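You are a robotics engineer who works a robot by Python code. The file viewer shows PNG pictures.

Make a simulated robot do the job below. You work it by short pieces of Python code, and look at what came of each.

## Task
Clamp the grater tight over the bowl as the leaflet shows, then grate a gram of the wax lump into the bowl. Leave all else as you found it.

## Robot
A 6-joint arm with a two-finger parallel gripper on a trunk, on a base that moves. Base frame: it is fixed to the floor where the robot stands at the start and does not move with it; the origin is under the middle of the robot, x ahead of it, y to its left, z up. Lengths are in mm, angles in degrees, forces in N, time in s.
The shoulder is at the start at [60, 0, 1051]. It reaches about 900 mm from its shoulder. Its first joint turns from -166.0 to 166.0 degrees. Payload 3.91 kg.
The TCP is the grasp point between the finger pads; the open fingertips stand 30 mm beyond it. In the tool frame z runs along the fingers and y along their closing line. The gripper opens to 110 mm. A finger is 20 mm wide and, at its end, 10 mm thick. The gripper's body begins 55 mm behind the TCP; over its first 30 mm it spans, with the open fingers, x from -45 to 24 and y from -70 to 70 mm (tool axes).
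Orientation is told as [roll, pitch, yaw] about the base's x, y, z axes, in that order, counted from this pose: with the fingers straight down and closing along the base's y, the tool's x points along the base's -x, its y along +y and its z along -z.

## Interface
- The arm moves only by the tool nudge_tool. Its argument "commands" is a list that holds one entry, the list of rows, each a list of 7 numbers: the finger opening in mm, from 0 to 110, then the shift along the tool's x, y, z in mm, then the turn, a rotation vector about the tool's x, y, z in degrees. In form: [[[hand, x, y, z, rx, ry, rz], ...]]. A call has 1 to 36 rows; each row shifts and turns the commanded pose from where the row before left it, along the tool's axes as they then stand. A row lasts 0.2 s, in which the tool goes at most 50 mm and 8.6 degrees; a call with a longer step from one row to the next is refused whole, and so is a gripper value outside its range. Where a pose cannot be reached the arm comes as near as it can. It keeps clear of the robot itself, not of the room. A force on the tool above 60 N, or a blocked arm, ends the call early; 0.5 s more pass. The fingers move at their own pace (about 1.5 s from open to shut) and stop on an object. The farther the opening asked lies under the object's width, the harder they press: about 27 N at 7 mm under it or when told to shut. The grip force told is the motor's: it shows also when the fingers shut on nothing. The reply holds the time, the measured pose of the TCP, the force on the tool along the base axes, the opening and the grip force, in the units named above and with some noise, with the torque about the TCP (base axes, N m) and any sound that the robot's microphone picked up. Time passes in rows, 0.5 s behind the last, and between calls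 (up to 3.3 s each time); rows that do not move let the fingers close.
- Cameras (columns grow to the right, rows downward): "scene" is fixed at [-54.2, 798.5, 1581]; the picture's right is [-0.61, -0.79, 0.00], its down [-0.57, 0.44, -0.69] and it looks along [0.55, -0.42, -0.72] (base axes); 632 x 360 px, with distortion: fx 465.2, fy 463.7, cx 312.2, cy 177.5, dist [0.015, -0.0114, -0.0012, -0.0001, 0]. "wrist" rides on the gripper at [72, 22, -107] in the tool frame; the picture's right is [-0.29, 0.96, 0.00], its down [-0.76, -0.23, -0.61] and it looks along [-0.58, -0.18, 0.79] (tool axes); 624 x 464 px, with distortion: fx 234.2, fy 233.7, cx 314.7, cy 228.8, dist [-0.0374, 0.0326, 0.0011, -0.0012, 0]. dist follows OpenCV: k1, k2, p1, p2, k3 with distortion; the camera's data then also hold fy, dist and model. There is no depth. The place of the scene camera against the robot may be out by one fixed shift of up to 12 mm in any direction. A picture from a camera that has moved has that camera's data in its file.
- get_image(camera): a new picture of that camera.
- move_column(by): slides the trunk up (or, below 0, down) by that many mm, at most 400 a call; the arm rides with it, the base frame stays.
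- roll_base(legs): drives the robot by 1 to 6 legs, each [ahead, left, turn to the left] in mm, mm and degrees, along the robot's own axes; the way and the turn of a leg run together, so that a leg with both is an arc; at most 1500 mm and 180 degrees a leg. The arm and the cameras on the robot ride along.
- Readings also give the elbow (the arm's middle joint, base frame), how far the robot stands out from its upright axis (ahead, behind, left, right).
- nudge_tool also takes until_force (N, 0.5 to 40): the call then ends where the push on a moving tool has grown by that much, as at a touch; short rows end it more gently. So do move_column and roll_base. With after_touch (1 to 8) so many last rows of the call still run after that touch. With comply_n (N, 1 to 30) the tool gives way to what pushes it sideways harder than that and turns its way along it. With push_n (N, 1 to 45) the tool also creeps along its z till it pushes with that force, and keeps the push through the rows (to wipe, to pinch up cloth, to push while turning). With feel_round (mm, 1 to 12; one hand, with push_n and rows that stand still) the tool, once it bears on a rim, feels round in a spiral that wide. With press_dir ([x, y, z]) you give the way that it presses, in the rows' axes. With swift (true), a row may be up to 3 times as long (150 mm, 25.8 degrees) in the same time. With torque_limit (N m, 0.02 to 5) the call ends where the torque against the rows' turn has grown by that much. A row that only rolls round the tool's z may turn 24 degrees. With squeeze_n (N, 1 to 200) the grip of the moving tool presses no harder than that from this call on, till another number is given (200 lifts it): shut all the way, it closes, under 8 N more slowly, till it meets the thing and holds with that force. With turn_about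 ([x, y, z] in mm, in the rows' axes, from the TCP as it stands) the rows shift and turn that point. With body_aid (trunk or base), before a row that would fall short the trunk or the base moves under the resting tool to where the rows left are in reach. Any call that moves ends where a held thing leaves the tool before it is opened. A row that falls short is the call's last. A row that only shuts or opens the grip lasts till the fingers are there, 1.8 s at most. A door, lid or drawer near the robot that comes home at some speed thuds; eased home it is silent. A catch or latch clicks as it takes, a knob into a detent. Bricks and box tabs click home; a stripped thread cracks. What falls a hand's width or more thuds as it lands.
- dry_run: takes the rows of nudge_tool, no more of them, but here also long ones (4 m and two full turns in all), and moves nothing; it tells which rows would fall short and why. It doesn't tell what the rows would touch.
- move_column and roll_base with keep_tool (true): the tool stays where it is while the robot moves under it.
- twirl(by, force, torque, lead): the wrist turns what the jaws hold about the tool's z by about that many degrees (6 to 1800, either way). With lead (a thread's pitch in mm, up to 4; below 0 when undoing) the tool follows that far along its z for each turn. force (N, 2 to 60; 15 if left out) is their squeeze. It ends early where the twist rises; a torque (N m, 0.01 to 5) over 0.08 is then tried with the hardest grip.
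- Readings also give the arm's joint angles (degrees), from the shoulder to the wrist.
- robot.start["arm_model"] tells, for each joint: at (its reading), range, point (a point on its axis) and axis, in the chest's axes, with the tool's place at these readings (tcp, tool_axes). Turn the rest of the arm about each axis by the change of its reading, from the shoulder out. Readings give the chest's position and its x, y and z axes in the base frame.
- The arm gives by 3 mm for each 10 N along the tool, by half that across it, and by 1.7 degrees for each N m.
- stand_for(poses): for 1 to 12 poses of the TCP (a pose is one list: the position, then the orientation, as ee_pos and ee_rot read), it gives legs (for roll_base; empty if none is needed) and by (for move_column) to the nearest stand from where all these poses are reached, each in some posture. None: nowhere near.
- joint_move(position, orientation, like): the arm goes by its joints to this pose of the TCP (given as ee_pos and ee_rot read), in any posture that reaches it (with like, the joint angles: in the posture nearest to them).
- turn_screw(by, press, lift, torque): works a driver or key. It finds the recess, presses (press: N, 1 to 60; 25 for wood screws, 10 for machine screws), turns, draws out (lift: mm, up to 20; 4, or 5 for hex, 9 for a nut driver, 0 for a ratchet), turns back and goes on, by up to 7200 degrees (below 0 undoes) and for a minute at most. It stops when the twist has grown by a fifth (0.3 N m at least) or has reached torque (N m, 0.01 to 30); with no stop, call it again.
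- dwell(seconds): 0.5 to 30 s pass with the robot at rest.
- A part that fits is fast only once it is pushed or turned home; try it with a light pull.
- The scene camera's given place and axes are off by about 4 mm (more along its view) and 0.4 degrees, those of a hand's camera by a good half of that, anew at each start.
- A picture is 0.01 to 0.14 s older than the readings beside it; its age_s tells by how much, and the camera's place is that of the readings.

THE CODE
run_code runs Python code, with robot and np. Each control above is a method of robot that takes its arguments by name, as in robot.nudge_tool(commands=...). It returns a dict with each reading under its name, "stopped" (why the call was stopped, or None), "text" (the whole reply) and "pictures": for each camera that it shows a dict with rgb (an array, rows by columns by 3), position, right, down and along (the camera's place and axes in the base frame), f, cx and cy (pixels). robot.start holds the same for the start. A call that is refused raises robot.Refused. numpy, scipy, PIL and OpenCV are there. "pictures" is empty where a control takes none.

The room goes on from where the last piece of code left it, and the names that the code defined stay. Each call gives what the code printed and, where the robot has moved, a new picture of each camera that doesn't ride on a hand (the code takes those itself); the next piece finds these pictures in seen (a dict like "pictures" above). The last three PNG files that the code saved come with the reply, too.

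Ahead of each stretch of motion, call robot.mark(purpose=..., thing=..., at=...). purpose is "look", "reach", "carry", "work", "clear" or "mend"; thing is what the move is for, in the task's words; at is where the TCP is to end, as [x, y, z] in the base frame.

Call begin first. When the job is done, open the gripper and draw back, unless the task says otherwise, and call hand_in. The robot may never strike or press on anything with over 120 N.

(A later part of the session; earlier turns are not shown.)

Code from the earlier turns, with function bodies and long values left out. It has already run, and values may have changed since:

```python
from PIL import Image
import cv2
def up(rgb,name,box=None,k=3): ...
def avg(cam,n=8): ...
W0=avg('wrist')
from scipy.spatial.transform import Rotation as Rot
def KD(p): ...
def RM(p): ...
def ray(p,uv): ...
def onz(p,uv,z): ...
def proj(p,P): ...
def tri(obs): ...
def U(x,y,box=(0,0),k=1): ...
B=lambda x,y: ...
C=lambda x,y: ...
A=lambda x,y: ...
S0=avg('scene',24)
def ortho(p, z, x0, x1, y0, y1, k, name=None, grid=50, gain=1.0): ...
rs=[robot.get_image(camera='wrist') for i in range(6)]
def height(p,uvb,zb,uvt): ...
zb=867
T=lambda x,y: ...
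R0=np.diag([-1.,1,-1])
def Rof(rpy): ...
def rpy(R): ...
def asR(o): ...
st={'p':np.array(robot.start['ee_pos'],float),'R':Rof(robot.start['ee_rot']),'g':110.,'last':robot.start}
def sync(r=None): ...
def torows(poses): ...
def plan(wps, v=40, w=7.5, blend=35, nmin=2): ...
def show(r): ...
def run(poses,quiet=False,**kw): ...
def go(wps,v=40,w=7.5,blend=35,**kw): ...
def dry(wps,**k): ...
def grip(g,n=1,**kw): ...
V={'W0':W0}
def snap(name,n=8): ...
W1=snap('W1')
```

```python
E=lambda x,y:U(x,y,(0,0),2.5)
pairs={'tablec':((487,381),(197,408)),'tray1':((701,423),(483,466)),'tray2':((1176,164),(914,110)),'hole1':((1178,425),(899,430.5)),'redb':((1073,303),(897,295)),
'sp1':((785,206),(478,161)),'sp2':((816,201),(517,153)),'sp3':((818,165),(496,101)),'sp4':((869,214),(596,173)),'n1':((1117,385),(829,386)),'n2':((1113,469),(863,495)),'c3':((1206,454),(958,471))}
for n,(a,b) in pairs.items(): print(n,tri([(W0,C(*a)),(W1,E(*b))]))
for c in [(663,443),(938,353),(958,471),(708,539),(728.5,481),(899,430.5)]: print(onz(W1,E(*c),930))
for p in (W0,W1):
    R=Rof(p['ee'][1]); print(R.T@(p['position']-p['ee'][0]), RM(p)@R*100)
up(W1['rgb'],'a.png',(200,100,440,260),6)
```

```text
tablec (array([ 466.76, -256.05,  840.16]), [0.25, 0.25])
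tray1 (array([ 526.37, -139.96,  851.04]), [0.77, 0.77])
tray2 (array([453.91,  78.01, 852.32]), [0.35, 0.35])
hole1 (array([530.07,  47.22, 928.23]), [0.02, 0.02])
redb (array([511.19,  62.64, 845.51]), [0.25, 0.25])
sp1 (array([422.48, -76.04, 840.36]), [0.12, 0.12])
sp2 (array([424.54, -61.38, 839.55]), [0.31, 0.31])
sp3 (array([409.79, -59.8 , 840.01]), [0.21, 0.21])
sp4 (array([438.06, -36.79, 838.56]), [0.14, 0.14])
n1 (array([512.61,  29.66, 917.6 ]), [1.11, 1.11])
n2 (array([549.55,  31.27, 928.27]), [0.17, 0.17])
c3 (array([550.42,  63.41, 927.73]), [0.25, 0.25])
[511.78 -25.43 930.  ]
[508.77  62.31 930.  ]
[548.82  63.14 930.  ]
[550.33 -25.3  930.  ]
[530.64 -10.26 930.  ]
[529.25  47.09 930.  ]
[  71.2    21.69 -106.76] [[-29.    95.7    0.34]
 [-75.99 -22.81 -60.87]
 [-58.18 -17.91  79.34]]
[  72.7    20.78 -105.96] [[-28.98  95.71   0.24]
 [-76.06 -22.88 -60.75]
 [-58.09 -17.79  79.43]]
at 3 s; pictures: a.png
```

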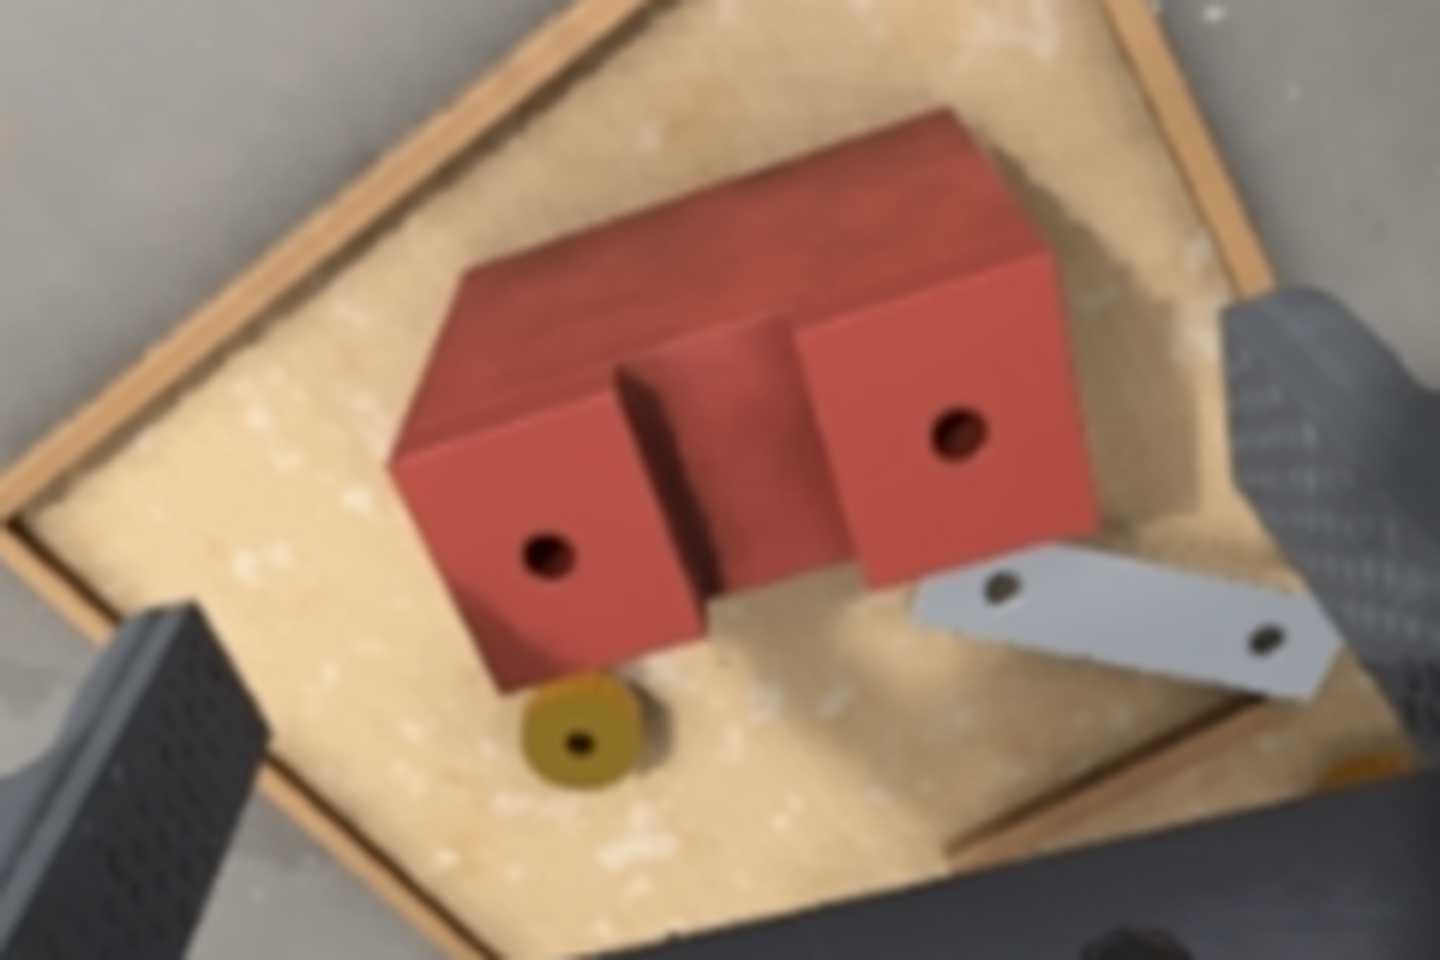

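```python
Rc=RM(W1)@Rof([0.04,0,0]); 
Rc=np.array([[-.29,.957,.003],[-.7603,-.2285,-.608],[-.5814,-.1785,.794]]); u_,_,v_=np.linalg.svd(Rc); Rc=u_@v_
tc=np.array([72,21.7,-106.7])
def toolcam(p):
    q=dict(p); q['position']=tc; q['right'],q['down'],q['along']=Rc; return q
F=lambda x,y:U(x,y,(200,100),6)
Tc=toolcam(W1)
for c in [(192,600),(272,737),(1222,312),(1235,485)]: print(onz(Tc,F(*c),30))
up(W1['rgb']*1.4,'a.png',(150,185,270,300),9); up(W1['rgb']*1.4,'b.png',(390,135,520,240),9)
```

```text
[ 11.86 -55.47  30.  ]
[ -7.98 -55.62  30.  ]
[11.97 57.75 30.  ]
[-7.43 57.71 30.  ]
at 3 s; pictures: a.png, b.png
```

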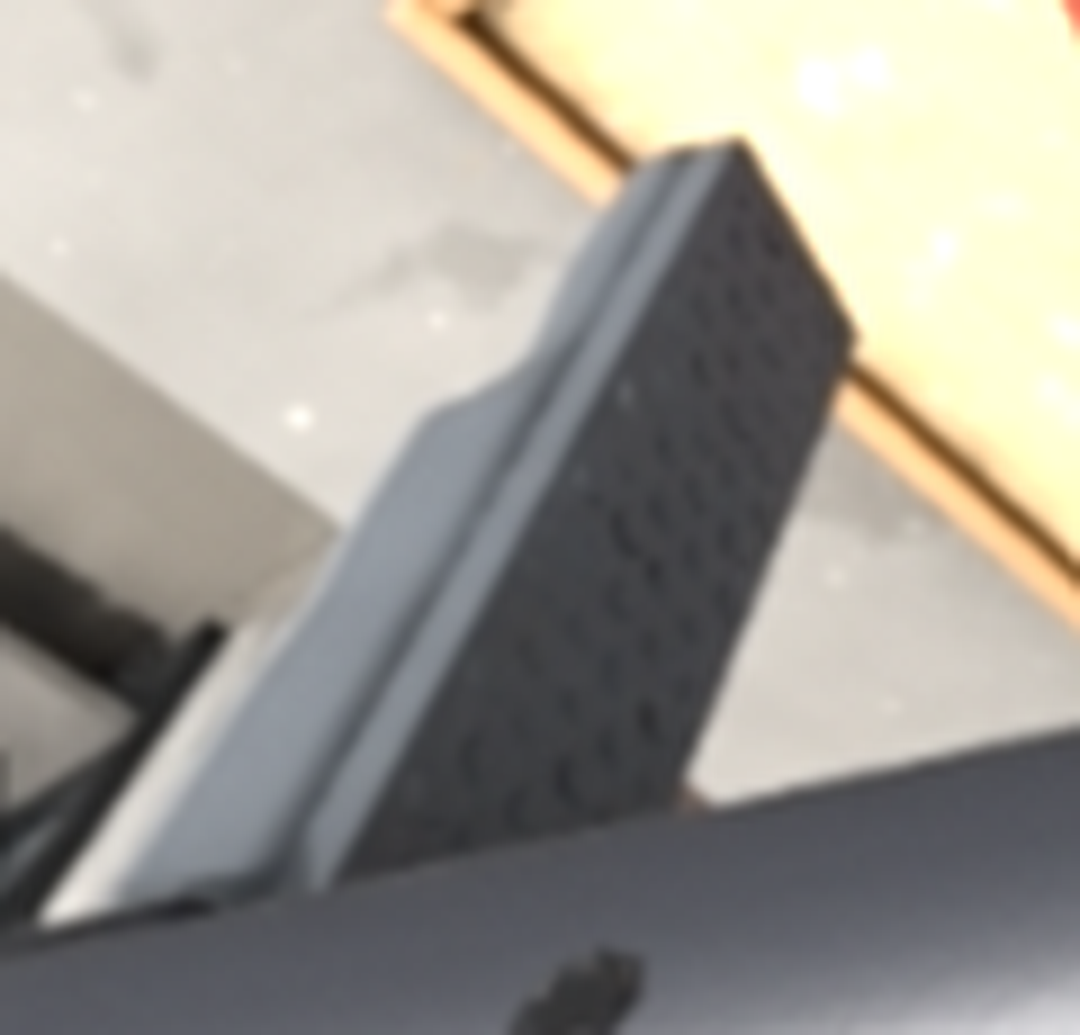

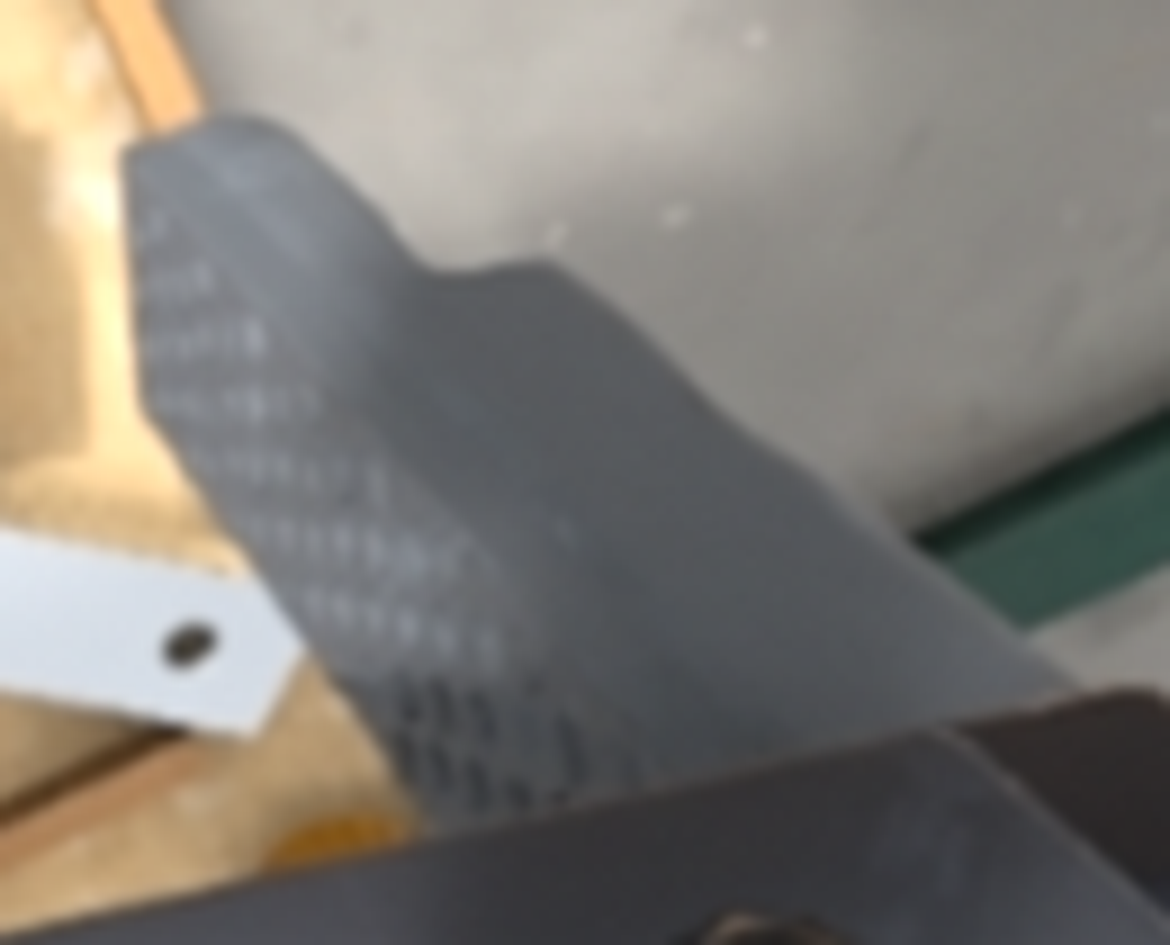

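```python
robot.mark(purpose='reach',thing='red block',at=[534,17,921])
r=go([((534,17,962),1.4,110),((534,17,921),1.4,110)],v=25,blend=20)
W2=snap('W2'); up(W2['rgb'],'a.png',None,2.5)
r=grip(76)
W3=snap('W3'); up(W3['rgb'],'b.png',None,2.5)
```

```text
clock: 4.3
ee_pos: [533.9, 15.5, 921.6]
ee_rot: [-0.1, 0.3, 1.6]
contact_force: [-0.2, 0.4, -0.9]
moment: [-0.02, 0.01, -0.01]
opening: 110.1
grasp_force: 0.1
joint angles: [-1.9, 41.1, 0.0, 84.1, -0.1, 55.0, 0.4]
joints allow a turn about the tool's z of: [170.0, -170.0]
cmd [534.  17. 921.] [0.  0.  1.4]
clock: 5.0
ee_pos: [534.1, 15.2, 921.9]
ee_rot: [-0.1, 0.3, 1.6]
contact_force: [-0.3, -0.1, -0.6]
mean force: [-0.15, 0.17, -0.02]
moment: [0.1, -0.01, -0.01]
opening: 89.9
grasp_force: 27.1
joint angles: [-1.9, 41.2, 0.0, 84.0, -0.1, 55.1, 0.4]
joints allow a turn about the tool's z of: [170.0, -170.0]
cmd [534.  17. 921.] [0.  0.  1.4]
at 5 s; pictures: scene, a.png, b.png
```

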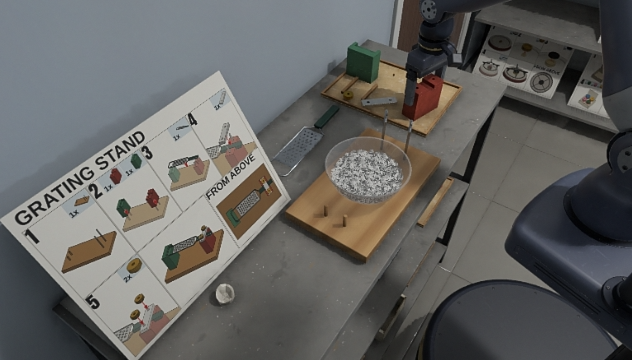

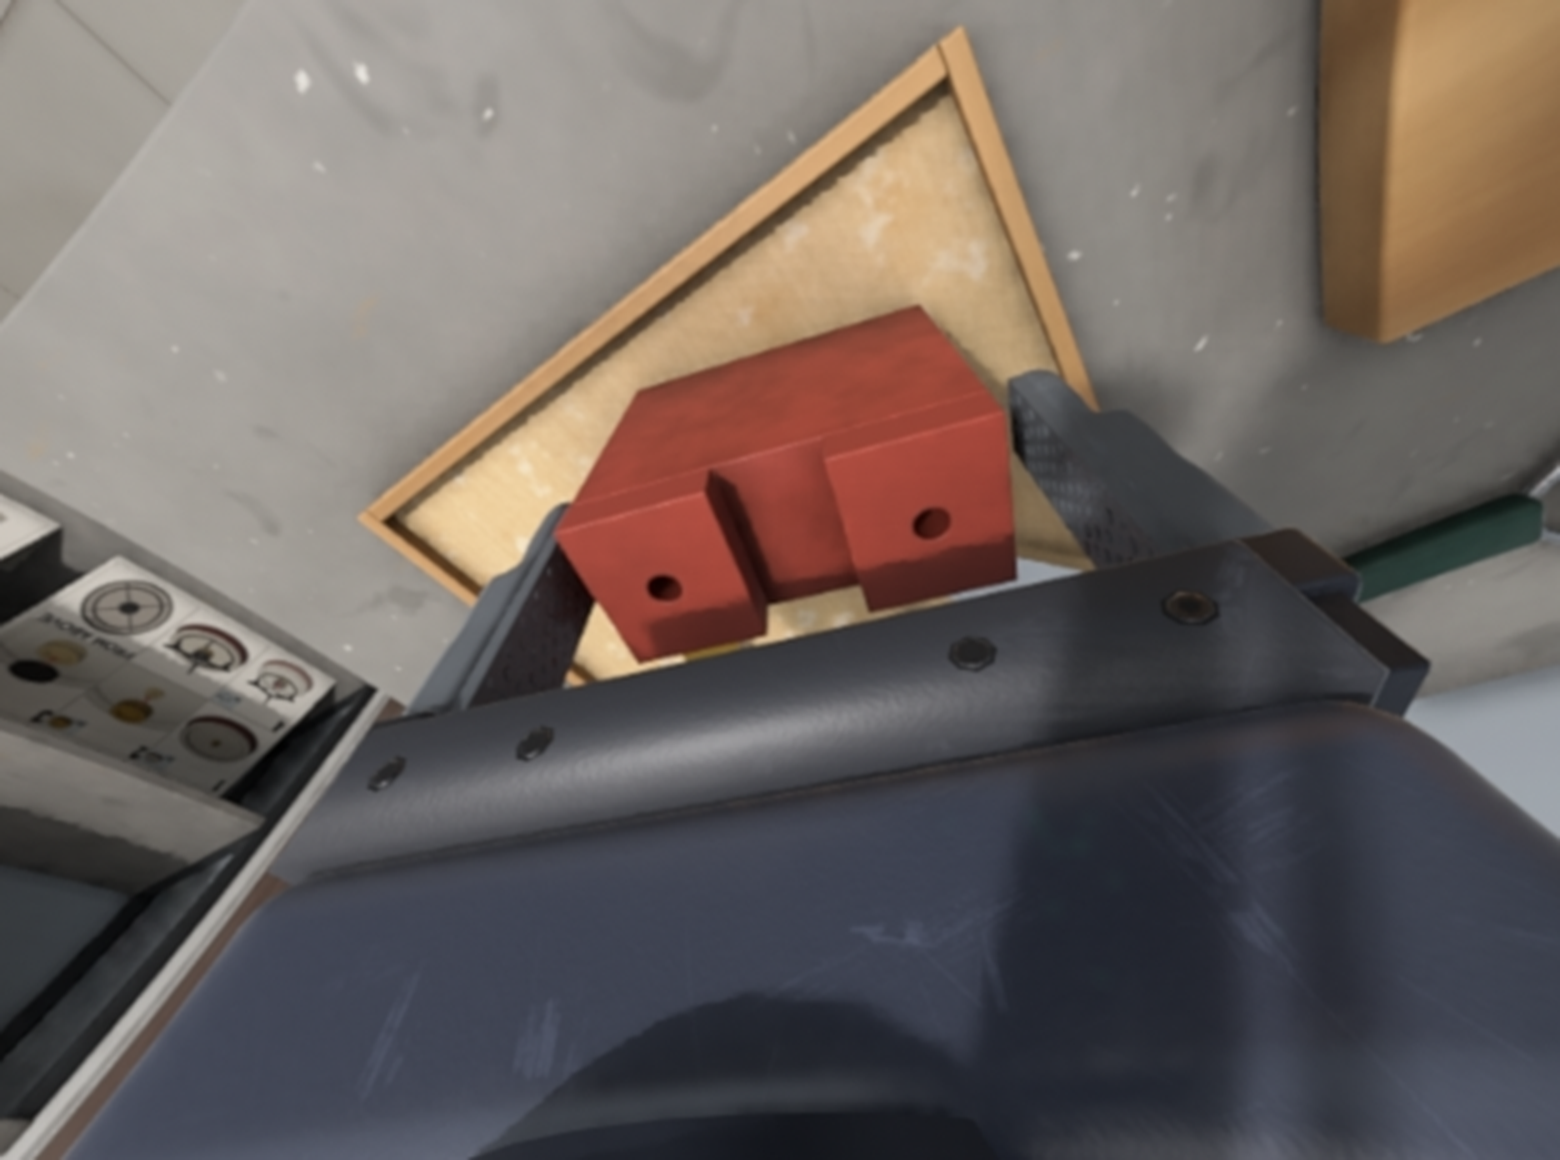

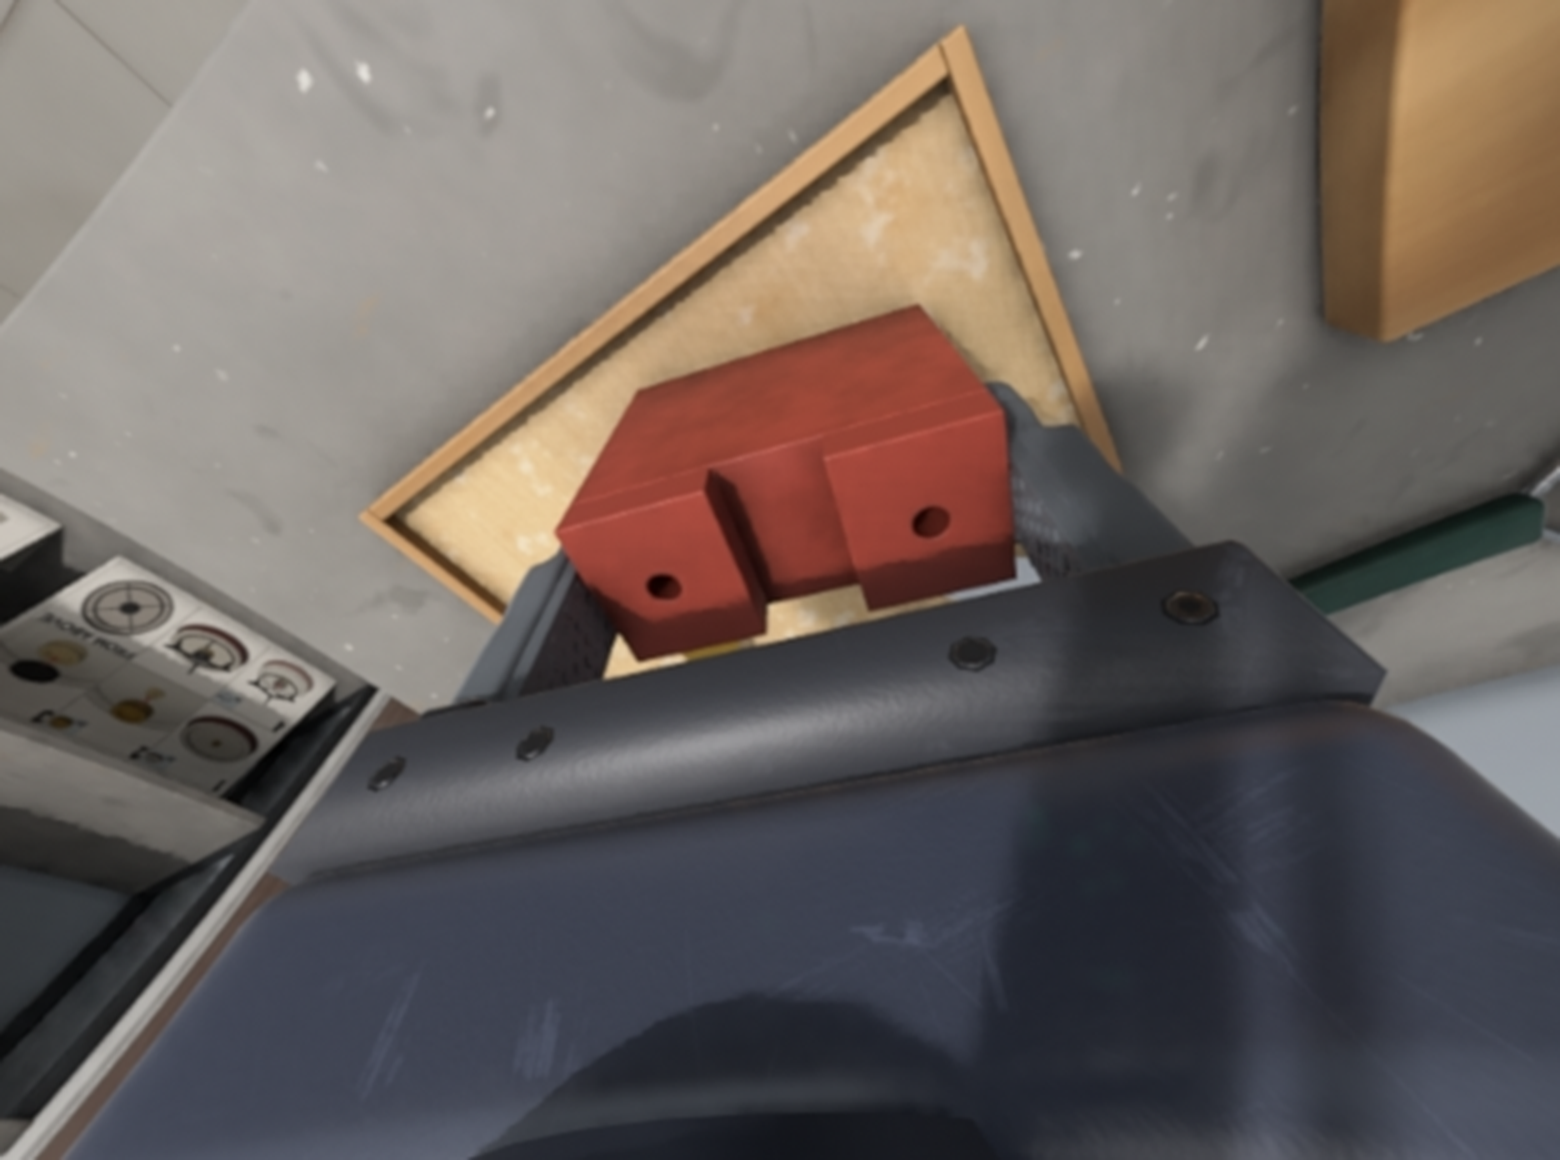

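```python
robot.mark(purpose='carry',thing='red block',at=[455,162,1064])
r=go([((534,17,985),1.4,None),((487,100,1055),-48,None)],blend=45)
W4=snap('W4'); up(W4['rgb'],'a.png',None,2.5)
r=go([((455,162,1064),-73.5,None)])
W5=snap('W5'); up(W5['rgb'],'b.png',None,2.5); S5=avg('scene')
```

```text
clock: 7.9
ee_pos: [486.9, 100.9, 1054.7]
ee_rot: [-0.1, -0.1, -48.0]
contact_force: [0.5, 0.0, -1.3]
moment: [0.0, -0.02, 0.02]
opening: 89.9
grasp_force: 26.7
joint angles: [-13.3, 25.0, 0.0, 83.1, -0.3, 71.8, 61.4]
joints allow a turn about the tool's z of: [110.0, -230.0]
cmd [ 487.  100. 1055.] [  0.   0. -48.]
clock: 9.8
ee_pos: [453.5, 160.8, 1062.8]
ee_rot: [0.2, 0.0, -73.6]
contact_force: [0.6, 0.2, -1.6]
moment: [-0.03, 0.02, 0.01]
opening: 89.9
grasp_force: 27.0
joint angles: [-22.2, 22.7, 0.0, 84.7, 0.0, 72.5, 95.8]
joints allow a turn about the tool's z of: [70.0, -260.0]
cmd [ 455.  162. 1064.] [  0.    0.  -73.5]
at 10 s; pictures: scene, a.png, b.png
```

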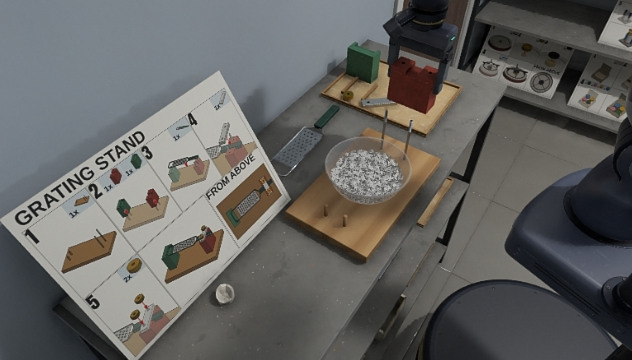

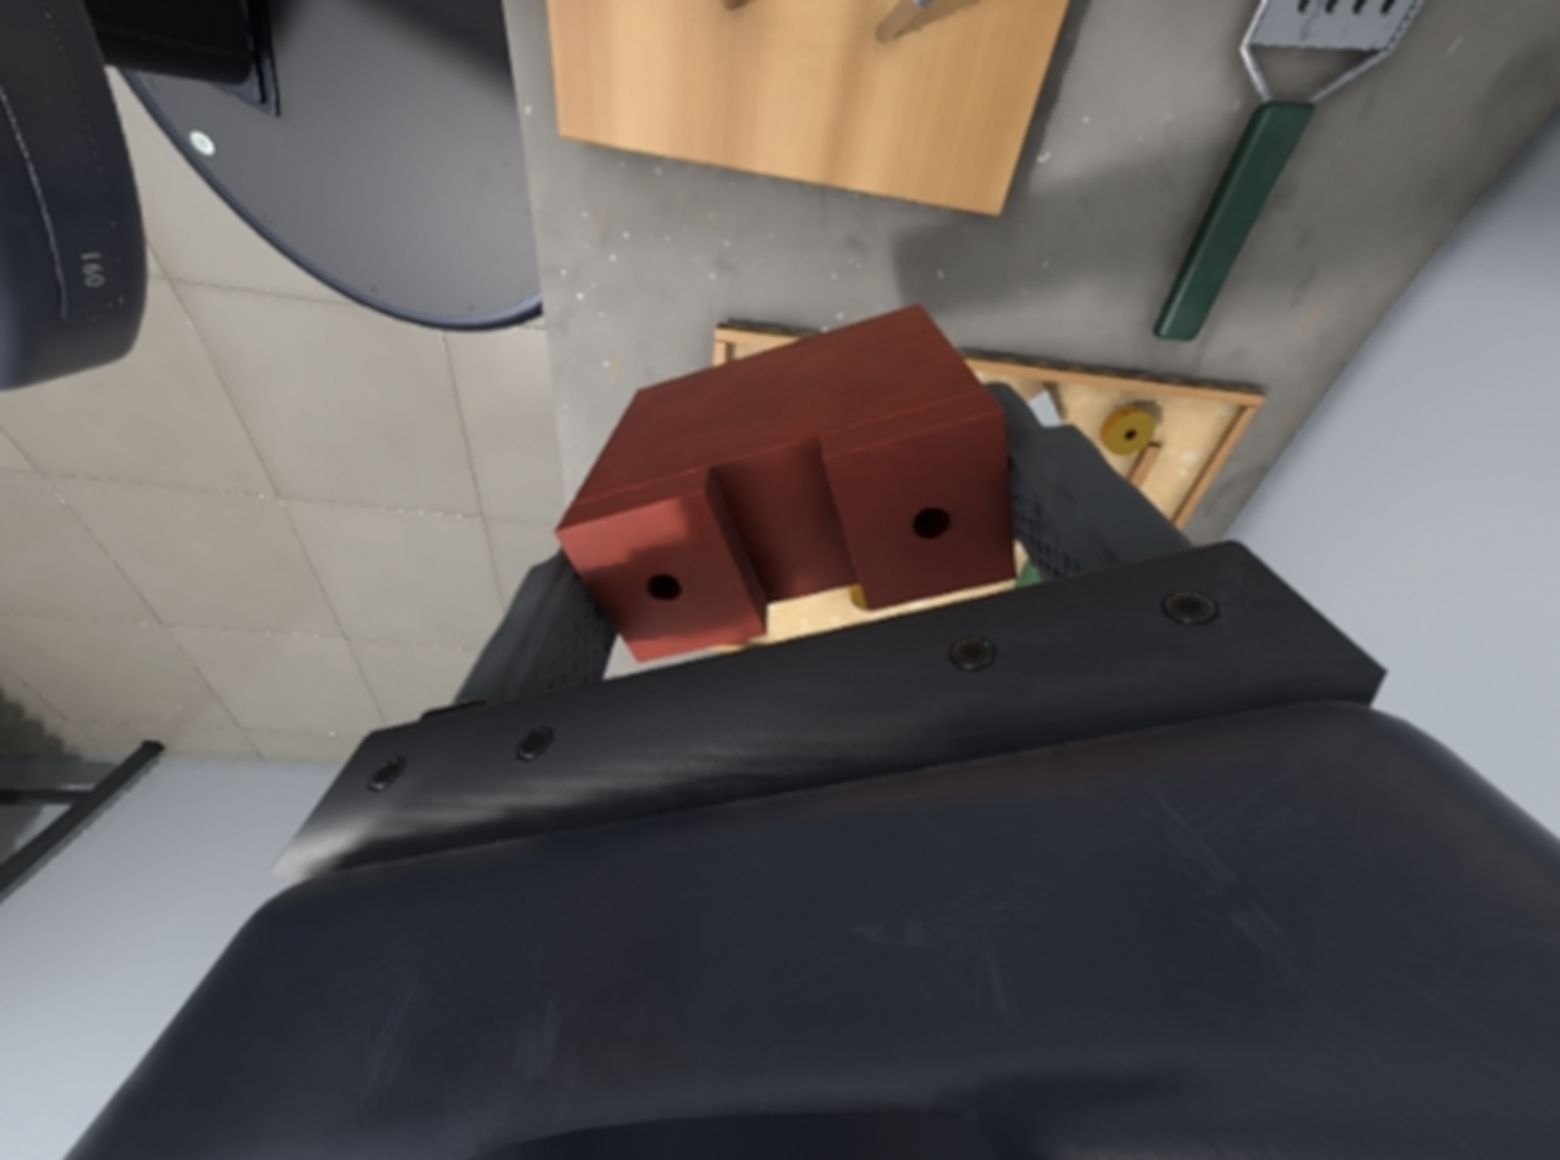

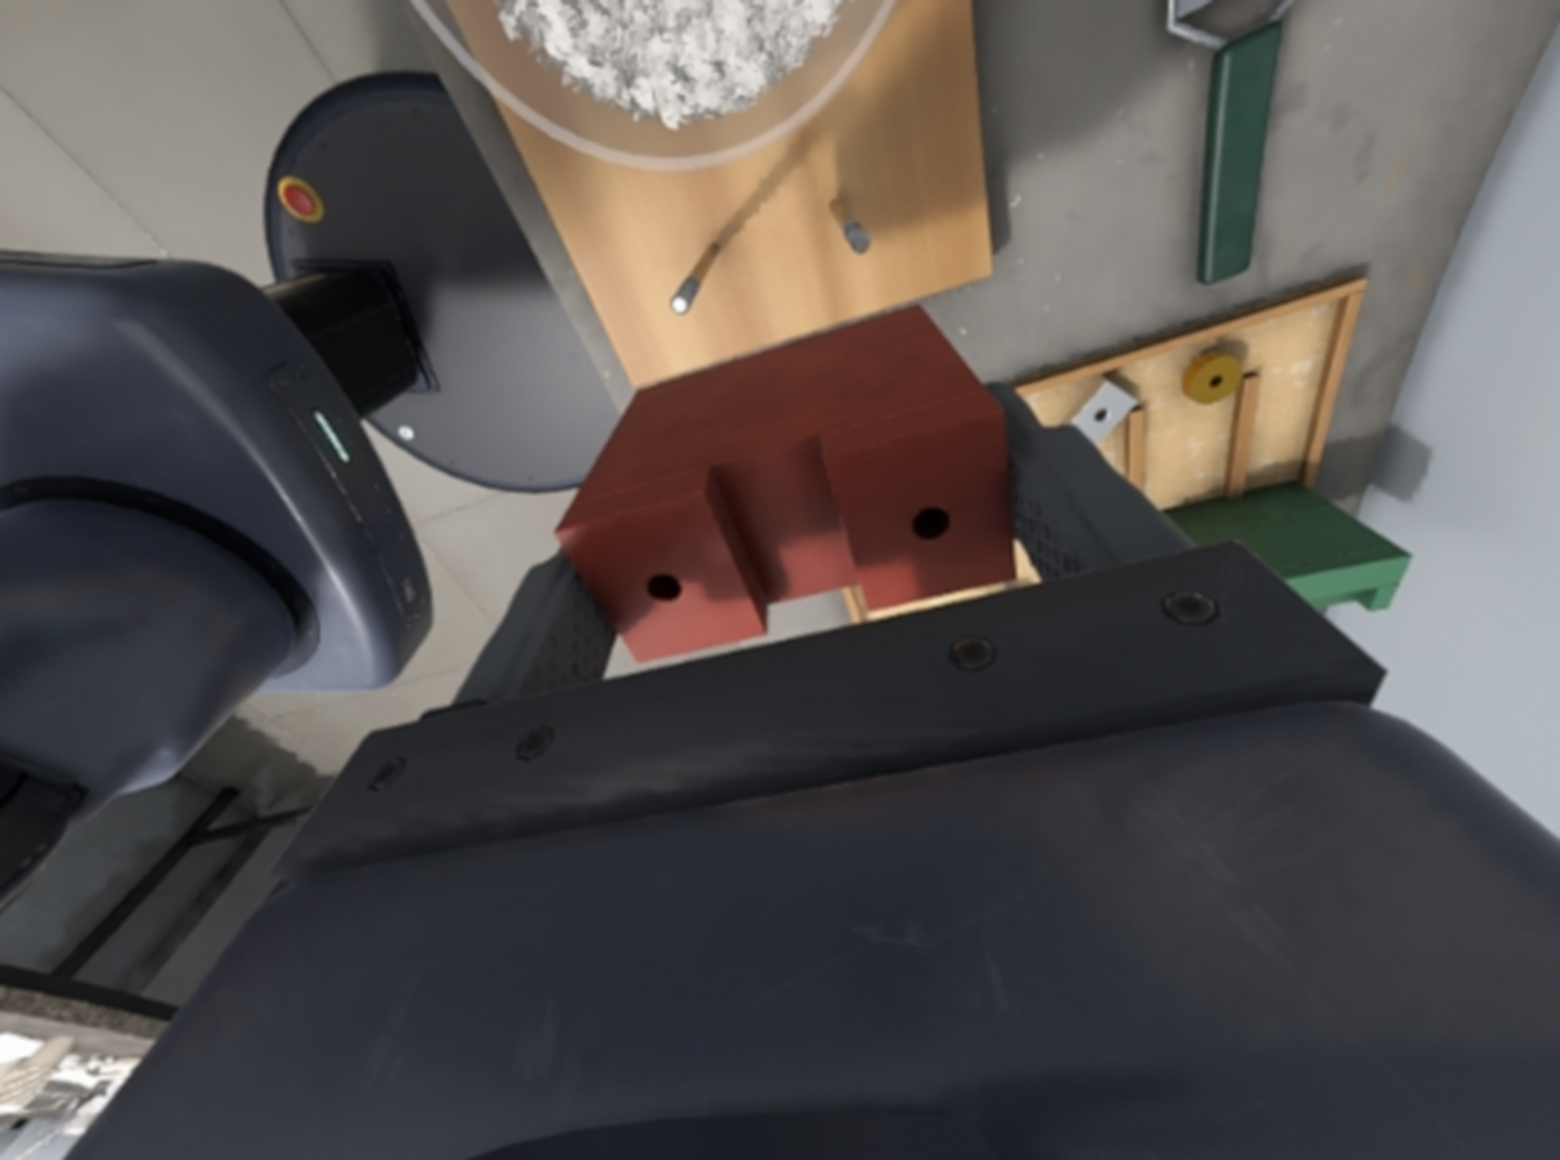

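```python
up(W5['rgb'],'a.png',(255,65,365,135),12)
up(S5['rgb']*1.4,'b.png',(370,45,450,165),10)
def tcp_of(p):
    R=RM(p).T@Rc; return p['position']-R@tc, R
for n,p in V.items():
    t,R=tcp_of(p); print(n,t,rpy(R),p['ee'], p.get('cmd',[0])[0])
```

```text
W0 [ 436.37 -156.99  982.43] [ 0.06 -0.04 -0.  ] (array([ 435.5, -156.9,  982.3]), array([0.1, 0. , 0. ])) 0
W1 [518.95  14.17 995.51] [0.14 0.03 0.01] (array([519.7,  15. , 996.3]), array([0.1, 0. , 0. ])) [520.  14. 995.]
W2 [533.98  16.72 919.95] [-0.02  0.21  1.57] (array([533.9,  15.5, 921.6]), array([-0.1,  0.3,  1.6])) [534.  17. 921.]
W3 [534.18  16.4  920.18] [-0.03  0.26  1.57] (array([534.1,  15.2, 921.9]), array([-0.1,  0.3,  1.6])) [534.  17. 921.]
W4 [ 486.56  100.3  1053.44] [  0.04  -0.2  -48.08] (array([ 486.9,  100.9, 1054.7]), array([ -0.1,  -0.1, -48. ])) [ 487.  100. 1055.]
W5 [ 454.89  161.14 1062.75] [  0.2   -0.1  -73.63] (array([ 453.5,  160.8, 1062.8]), array([  0.2,   0. , -73.6])) [ 455.  162. 1064.]
at 10 s; pictures: a.png, b.png
```

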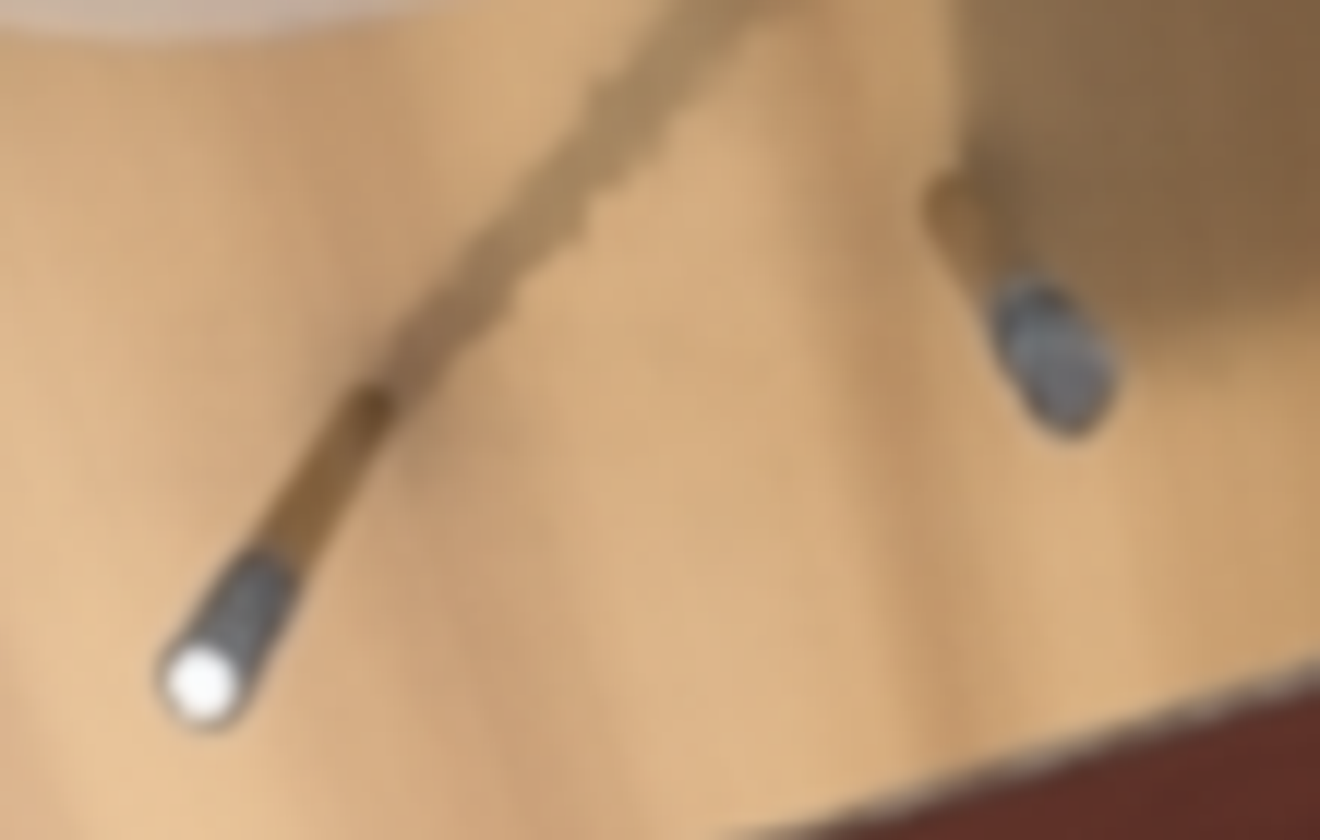

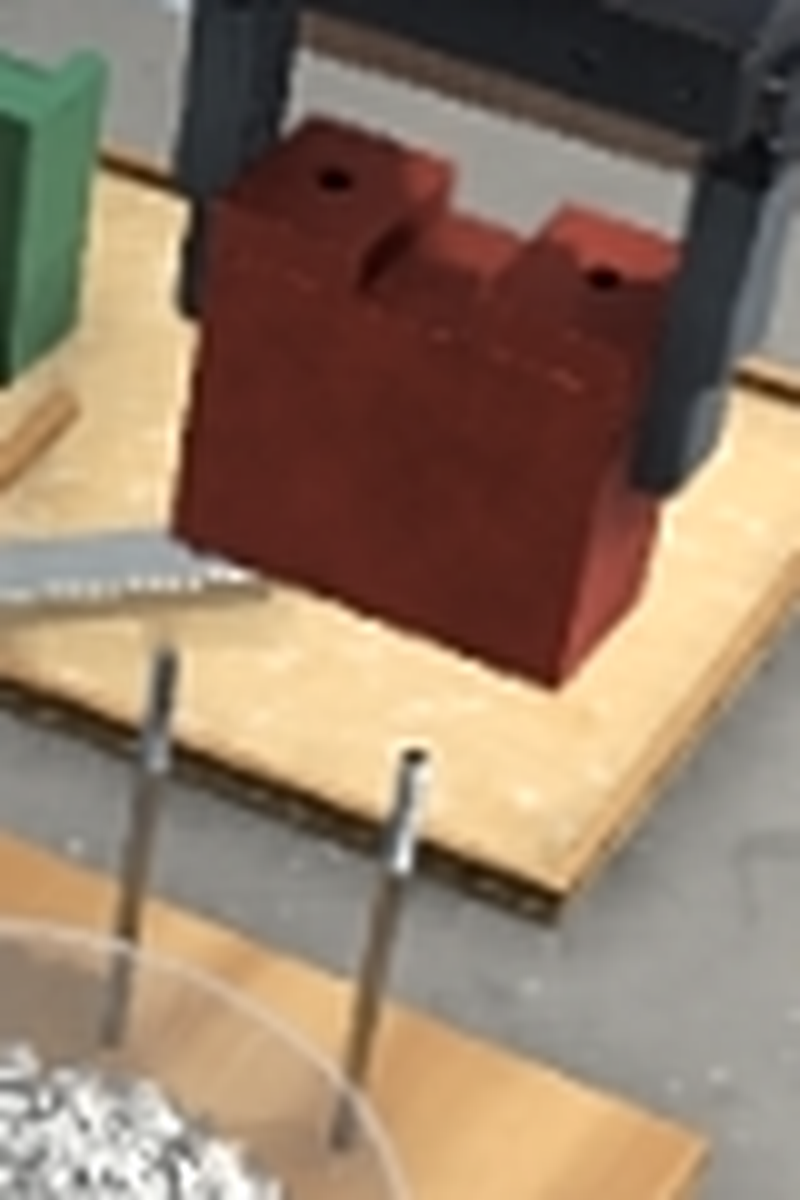

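```python
from scipy.optimize import least_squares
V['S']=S0; V['S5']=S5
def blob(p,uv,r,sign,ch=None):
    g=p['rgb'].mean(2) if ch is None else p['rgb']@np.array(ch,float)
    u,v=uv
    for it in range(5):
        xs=np.arange(-r*1.3,r*1.3+.01,.2); X,Y=np.meshgrid(xs,xs)
        I=sign*cv2.remap(g.astype(np.float32),(X+u).astype(np.float32),(Y+v).astype(np.float32),cv2.INTER_CUBIC); d=np.hypot(X,Y)
        bg=np.percentile(I[(d>r)&(d<1.3*r)],75); pk=I[d<r*.7].max(); w=np.clip((I-bg)/(pk-bg)-.3,0,.3)*(d<r)
        u+=(w*X).sum()/w.sum(); v+=(w*Y).sum()/w.sum()
    return (u,v)
G5=lambda x,y:U(x,y,(255,65),12); H5=lambda x,y:U(x,y,(370,45),10)
OBS={}
def ob(name,**k): OBS.setdefault(name,{}).update(k)
def obb(name,sign,r,**k): ob(name,**{v:blob(V[v],uv,r,sign) for v,uv in k.items()})
ob('tablec',W0=C(487,381),W1=E(197,408),S=B(1240,320))
ob('tray1',W0=C(701,423),W1=E(483,466),W2=E(358,517),S=T(1478,522))
ob('tray2',W0=C(1176,164),W1=E(914,110),W2=E(962,26),W4=E(715,328),S=T(1118,992))
ob('tray3',W4=E(1265,396),W5=E(1367,279),S=T(56,578))
obb('sp1',1,4.5,W0=C(785,206),W1=E(478,161),W2=E(303,80))
obb('sp2',1,4.5,W0=C(816,201),W1=E(517,153),W2=E(362,73))
obb('sp3',1,4,W0=C(818,165),W1=E(496,101))
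obb('sp4',1,3,W0=C(869,214),W1=E(596,173),W2=E(488,114))
obb('sp5',1,3.5,W1=E(1104,317),W2=E(1201,343),W4=E(940,274),W5=E(963,331))
obb('sp6',1,3,W1=E(1007,255),W2=E(1074,255),W4=E(840,316))
obb('sp7',1,3.5,W4=E(1044,158),W5=E(1016,203))
obb('sp8',1,2.5,W4=E(1086,120),W5=E(1041,155),W1=E(1299,314),W2=E(1477,342))
ob('board_fr',W1=E(1222,314),W2=E(1381,343),W4=E(1001,215),W5=E(992,274),S=B(540,537))
ob('board_nr',W4=E(559,135),S=H5(712,1141))
obb('nut1',-1,3.2,W4=E(1130,435),W5=E(1215,381)); obb('nut1',-1,2,S=T(335,586))
obb('bar1',-1,4.2,W1=E(1027,516),W5=E(1101,415)); obb('bar1',-1,2.3,S=T(533,668))
obb('bar2',-1,4.2,W1=E(917,495)); obb('bar2',-1,2.3,S=T(752,650))
obb('rh1',-1,9,W0=C(1178,425),W1=E(899,430.5),W2=E(931,523)); obb('rh1',-1,2.6,S=T(1019,528))
obb('rh2',-1,9,W1=E(728.5,481),W2=E(664,587)); obb('rh2',-1,2.6,S=T(1184,440))
ob('rb1',W0=C(1073,303),W1=F(949,105),W2=E(920,306),S=T(985,862))
ob('rb2',W1=F(466,271),W2=E(638,391),S=T(1230,716))
ob('rt1',W1=F(1052,250),W2=E(1003,411),S=T(1035,595))
ob('rt2',W1=F(388,465),W2=E(556,533),S=T(1286,455))
ob('rt3',W1=F(1100,527),W2=E(1016,578),W0=C(1206,454),S=T(916,522))
ob('rt4',W1=F(501,696),W2=E(639,662),S=T(1165,383))
ob('stA',W5=G5(202,684),S=H5(415,757)); ob('stB',W5=G5(1072,392),S=H5(166,648))
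ob('sbA',W5=G5(370,410),S=H5(340,1142)); ob('sbB',W5=G5(947,205),S=H5(112,1040),W4=E(884,33))
ob('g1',W5=E(1410,555),S=T(328,130)); ob('g4',W5=E(1387,607),S=T(408,65))
# held block at pose 5
obb('h_h1',-1,9,W5=E(930,523)); obb('h_h1',-1,2.8,S5=H5(335,180))
obb('h_h2',-1,9,W5=E(664,587)); obb('h_h2',-1,2.8,S5=H5(602,277))
ob('h_b1',W5=E(919,305),S5=H5(170,535)); ob('h_b2',W5=E(638,390),S5=H5(555,692))
cal={'he':np.zeros(6),'sc':np.zeros(6),'dv':{}}
def cam(n,c=None):
    c=c or cal; p=V[n]; q=dict(p)
    if n[0]=='S':
        q['position']=p['position']+c['sc'][:3]; M=RM(p)@Rot.from_rotvec(c['sc'][3:],degrees=True).as_matrix().T
    else:
        t,R=tcp_of(p); d=c['dv'].get(n,np.zeros(6)); t=t+d[:3]; R=Rot.from_rotvec(d[3:],degrees=True).as_matrix()@R
        q['position']=t+R@(tc+c['he'][:3]); M=Rc@Rot.from_rotvec(c['he'][3:],degrees=True).as_matrix().T@R.T
    q['right'],q['down'],q['along']=M; return q
def tcam(p,c=None):
    c=c or cal; q=dict(p); q['position']=tc+c['he'][:3]; q['right'],q['down'],q['along']=Rc@Rot.from_rotvec(c['he'][3:],degrees=True).as_matrix().T; return q
CONS=[lambda P:(P['stA']-P['sbA'])[:2]/.1, lambda P:(P['stB']-P['sbB'])[:2]/.1, lambda P:[(P['stA']-P['stB'])[2]/.1,(P['sbA']-P['board_fr'])[2]/.2,(P['sbB']-P['board_fr'])[2]/.2,(P['board_nr']-P['board_fr'])[2]/.2],
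 lambda P:[(P[k]-P['sp1'])[2]/.2 for k in P if k.startswith('sp')], lambda P:[(P[k]-P['rh1'])[2]/.2 for k in ('rh2','rt1','rt2','rt3','rt4')],
 lambda P:np.r_[(P['rb1']-P['rt1'])[:2],(P['rb2']-P['rt2'])[:2]]/.2,
 lambda P:[(np.linalg.norm(P[a]-P[b])-np.linalg.norm(P['rh1']-P['rh2']))/.1 for a,b in (('stA','stB'),('bar1','bar2'),('h_h1','h_h2'))]]
FT=[F(192,600),F(272,737),F(1222,312),F(1235,485)]
def BA(fing=True,verbose=True,sv=(.2,.03)):
    global PT
    names=[n for n in OBS if len(OBS[n])>1]; views=sorted({v for n in names for v in OBS[n]}); wv=[v for v in views if v[0]=='W']
    X0=np.r_[cal['he'],cal['sc'],np.concatenate([cal['dv'].get(v,np.zeros(6)) for v in wv]),np.concatenate([tri([(cam(v),uv) for v,uv in OBS[n].items()])[0] for n in names])]
    def un(x): return {'he':x[:6],'sc':x[6:12],'dv':{v:x[12+6*i:18+6*i] for i,v in enumerate(wv)}}, dict(zip(names,x[12+6*len(wv):].reshape(-1,3)))
    idx={v:[n for n in names if v in OBS[n]] for v in views}
    def res(x):
        c,P=un(x); out=[]
        for v in views: out.append(((proj(cam(v,c),[P[n] for n in idx[v]])-np.array([OBS[n][v] for n in idx[v]]))/.3).ravel())
        out+= [c['he']/[2.5,2.5,2.5,.3,.3,.3],c['sc']/[9,9,9,.5,.5,.5]]+[d/np.repeat(sv,3) for d in c['dv'].values()]+[np.array(f(P),float) for f in CONS]
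        if fing:
            q=np.array([onz(tcam(W1,c),uv,30) for uv in FT]); out.append(np.array([q[:,0].mean()/.5,q[:,1].mean()/.25,(q[0,0]+q[1,0]-q[2,0]-q[3,0])/2/.3]))
        return np.concatenate(out)
    s=least_squares(res,X0,loss='soft_l1',f_scale=1.5,max_nfev=25); c,PT=un(s.x); cal.update(c)
    sd=np.sqrt(np.diag(np.linalg.inv(s.jac.T@s.jac)))
    print('he',c['he'],sd[:6],'sc',c['sc'],'cost',s.cost,len(s.fun)-len(s.x))
    for v in views:
        e=proj(cam(v),[PT[n] for n in idx[v]])-np.array([OBS[n][v] for n in idx[v]]); print(v,np.sqrt((e**2).mean()).round(2),c['dv'].get(v),[(n,x.round(1)) for n,x in zip(idx[v],e) if abs(x).max()>.8])
    if verbose:
        for n in names: print(n,PT[n])
    print([onz(tcam(W1),uv,30) for uv in FT])
BA(False,False); BA()
```

```text
he [ 2.36 -2.05 -0.37  0.08 -0.27 -0.32] [1.62 0.97 2.45 0.1  0.12 0.12] sc [-0.07  1.03 -1.83  0.34 -0.71 -0.09] cost 390.0297261189319 127
S 0.76 None [('tablec', array([-0.9,  0.1])), ('tray3', array([ 1.3, -0.1])), ('stB', array([-0.7,  1.6])), ('g1', array([ 2.5, -0.2])), ('g4', array([3. , 0.2]))]
S5 1.47 None [('h_h1', array([-0.3,  2.8])), ('h_h2', array([-0.4,  1.6])), ('h_b1', array([-1.2,  0.6])), ('h_b2', array([0.1, 2.1]))]
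W0 0.4 [-0.16  0.22  0.22  0.02 -0.02  0.04] [('rb1', array([ 0.9, -0. ]))]
W1 0.48 [-0.38  0.59 -0.7   0.01  0.   -0.21] [('board_fr', array([-0.9,  0.2])), ('bar2', array([ 1. , -0.5])), ('rh2', array([-1., -0.])), ('rt4', array([ 0.8, -2.1]))]
W2 0.39 [ 0.04  0.56  0.15  0.06 -0.01 -0.26] [('rh2', array([-1.6,  0.3])), ('rb1', array([-0.2, -0.8]))]
W4 0.57 [-0.32 -1.18  0.05 -0.03  0.01  0.03] [('tray3', array([ 1. , -0.3])), ('board_fr', array([-1. , -0.3])), ('nut1', array([ 1. , -0.5])), ('sbB', array([-0.3,  1.5]))]
W5 1.39 [-1.37 -3.44 -0.1   0.02  0.18  0.05] [('sp8', array([-0.2, -0.8])), ('board_fr', array([-0.4, -0.9])), ('bar1', array([-1. ,  1.2])), ('g1', array([ 0.1, -1.2])), ('h_h1', array([-3. ,  1.3])), ('h_h2', array([6.9, 0.1]))]
[array([ 12.8 , -57.79,  30.  ]), array([ -7.22, -57.89,  30.  ]), array([13.62, 56.02, 30.  ]), array([-5.92, 56.11, 30.  ])]
he [-2.89 -1.59  1.34 -0.05  0.04 -0.03] [0.53 0.36 1.09 0.07 0.08 0.08] sc [10.19  0.03 -0.13  0.24 -0.11  0.09] cost 54.85476511752435 130
S 0.26 None [('tablec', array([-0.3,  0.8]))]
S5 0.11 None []
W0 0.35 [-0.13  0.   -0.05 -0.01  0.01  0.04] [('tray1', array([-0.1,  1. ])), ('rt3', array([ 0.2, -0.8]))]
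W1 0.21 [ 0.07 -0.06 -0.27 -0.02  0.   -0.02] [('board_fr', array([-1.1, -0. ]))]
W2 0.17 [ 0.07 -0.01  0.39  0.03  0.   -0.02] []
W4 0.23 [ 0.12  0.06  0.13  0.01 -0.02  0.  ] []
W5 0.14 [-0.16  0.01 -0.11 -0.    0.02  0.01] []
tablec [ 469.6  -257.41  838.63]
tray1 [ 529.26 -141.27  849.97]
tray2 [456.51  76.66 850.74]
tray3 [741.53 171.   848.76]
sp1 [424.96 -77.55 838.26]
sp2 [426.96 -62.76 838.25]
sp3 [412.29 -61.4  838.26]
sp4 [440.71 -37.68 838.28]
sp5 [548.87 145.38 838.24]
sp6 [512.69 106.6  838.27]
sp7 [564.39 205.8  838.25]
sp8 [571.37 223.42 838.3 ]
board_fr [551.89 178.09 861.37]
board_nr [371.47 123.89 861.36]
nut1 [685.51 124.02 856.32]
bar1 [631.07 103.86 853.19]
bar2 [603.08  52.88 852.86]
rh1 [532.82  45.76 926.51]
rh2 [534.33 -12.39 926.52]
rb1 [513.03  60.86 844.9 ]
rb2 [515.06 -28.03 845.83]
rt1 [512.77  61.1  926.43]
rt2 [515.23 -28.03 926.55]
rt3 [552.14  61.94 926.34]
rt4 [554.43 -27.19 926.48]
stA [420.24 189.94 973.08]
stB [475.95 206.53 973.09]
sbA [420.24 189.94 861.42]
sbB [475.94 206.56 861.41]
g1 [773.3   55.96 924.31]
g4 [776.31  25.46 930.18]
h_h1 [ 482.3   170.09 1069.35]
h_h2 [ 426.53  153.52 1068.46]
h_b1 [492.23 192.47 987.15]
h_b2 [406.7  167.73 986.81]
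[array([  9.67, -56.09,  30.  ]), array([ -9.96, -56.23,  30.  ]), array([ 9.79, 55.95, 30.  ]), array([-9.41, 55.92, 30.  ])]
at 10 s; pictures: none, as the robot has not moved
```

```python
del OBS['g1'],OBS['g4']
def tcpv(n):
    t,R=tcp_of(V[n]); d=cal['dv'].get(n,np.zeros(6)); return t+d[:3],Rot.from_rotvec(d[3:],degrees=True).as_matrix()@R
def now(): return tcp_of(robot.get_image(camera='wrist')['pictures']['wrist'])
def Rz(a): return Rot.from_euler('z',a,degrees=True).as_matrix()
def head(d): return np.degrees(np.arctan2(d[1],d[0]))
def comp(p,R,k=1.):
    # command that should bring the true tool to p,R
    t,Q=now(); e=Rot.from_matrix(st['R']@Q.T).as_rotvec()*k
    return np.array(p,float)+k*(st['p']-t), Rot.from_rotvec(e).as_matrix()@R
t5,R5=tcpv('W5'); t3,R3=tcpv('W3')
upt=R3.T@[0,0,1]
top=R5.T@((PT['h_h1']+PT['h_h2'])/2-t5); bot=top-81.5*upt
print(top,bot,t5+R5@bot)
ax=R5.T@(PT['h_h1']-PT['h_h2']); ax2=R5.T@(PT['h_b1']-PT['h_b2']); print(head(R3@ax),head(R3@ax2),head(PT['rh1']-PT['rh2']))
SC=(PT['stA']+PT['stB'])/2; SH=head(PT['stB']-PT['stA'])
Rt=Rz(SH-91.55)@R3; pt=SC-Rt@bot; print(pt,rpy(Rt))
robot.mark(purpose='carry',thing='red block',at=list(pt+[0,0,-111.7]))
p,R=comp(pt+[0,0,4],Rt)
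r=go([(p+[1.5,-5,4],R,None),(p,R,None)],v=20,blend=8)
t,Q=now(); print('bottom err',t+Q@bot-SC,rpy(Q))
W6=snap('W6'); up(W6['rgb'],'a.png',(200,60,440,280),5); S6=avg('scene'); up(S6['rgb']*1.4,'b.png',(360,50,450,170),9)
```

```text
[ 0.71 -0.09 -6.27] [ 0.34 -0.05 75.23] [454.85 161.4  987.4 ]
91.72645303519074 91.3169342752926 91.4924681857829
[ 448.38  197.6  1048.31] [ -0.03   0.26 -73.4 ]
clock: 11.1
ee_pos: [447.2, 197.9, 1050.8]
ee_rot: [-0.4, 0.2, -73.1]
contact_force: [-1.0, -0.6, -1.8]
moment: [0.0, -0.02, -0.01]
opening: 89.9
grasp_force: 27.3
joint angles: [-26.8, 24.9, 0.0, 83.8, 0.4, 71.5, 99.8]
joints allow a turn about the tool's z of: [70.0, -270.0]
cmd [ 448.48  198.47 1053.57] [ -0.24   0.36 -73.27]
bottom err [-2.02  0.69  3.34] [ -0.25   0.11 -73.09]
at 11 s; pictures: scene, a.png, b.png
```

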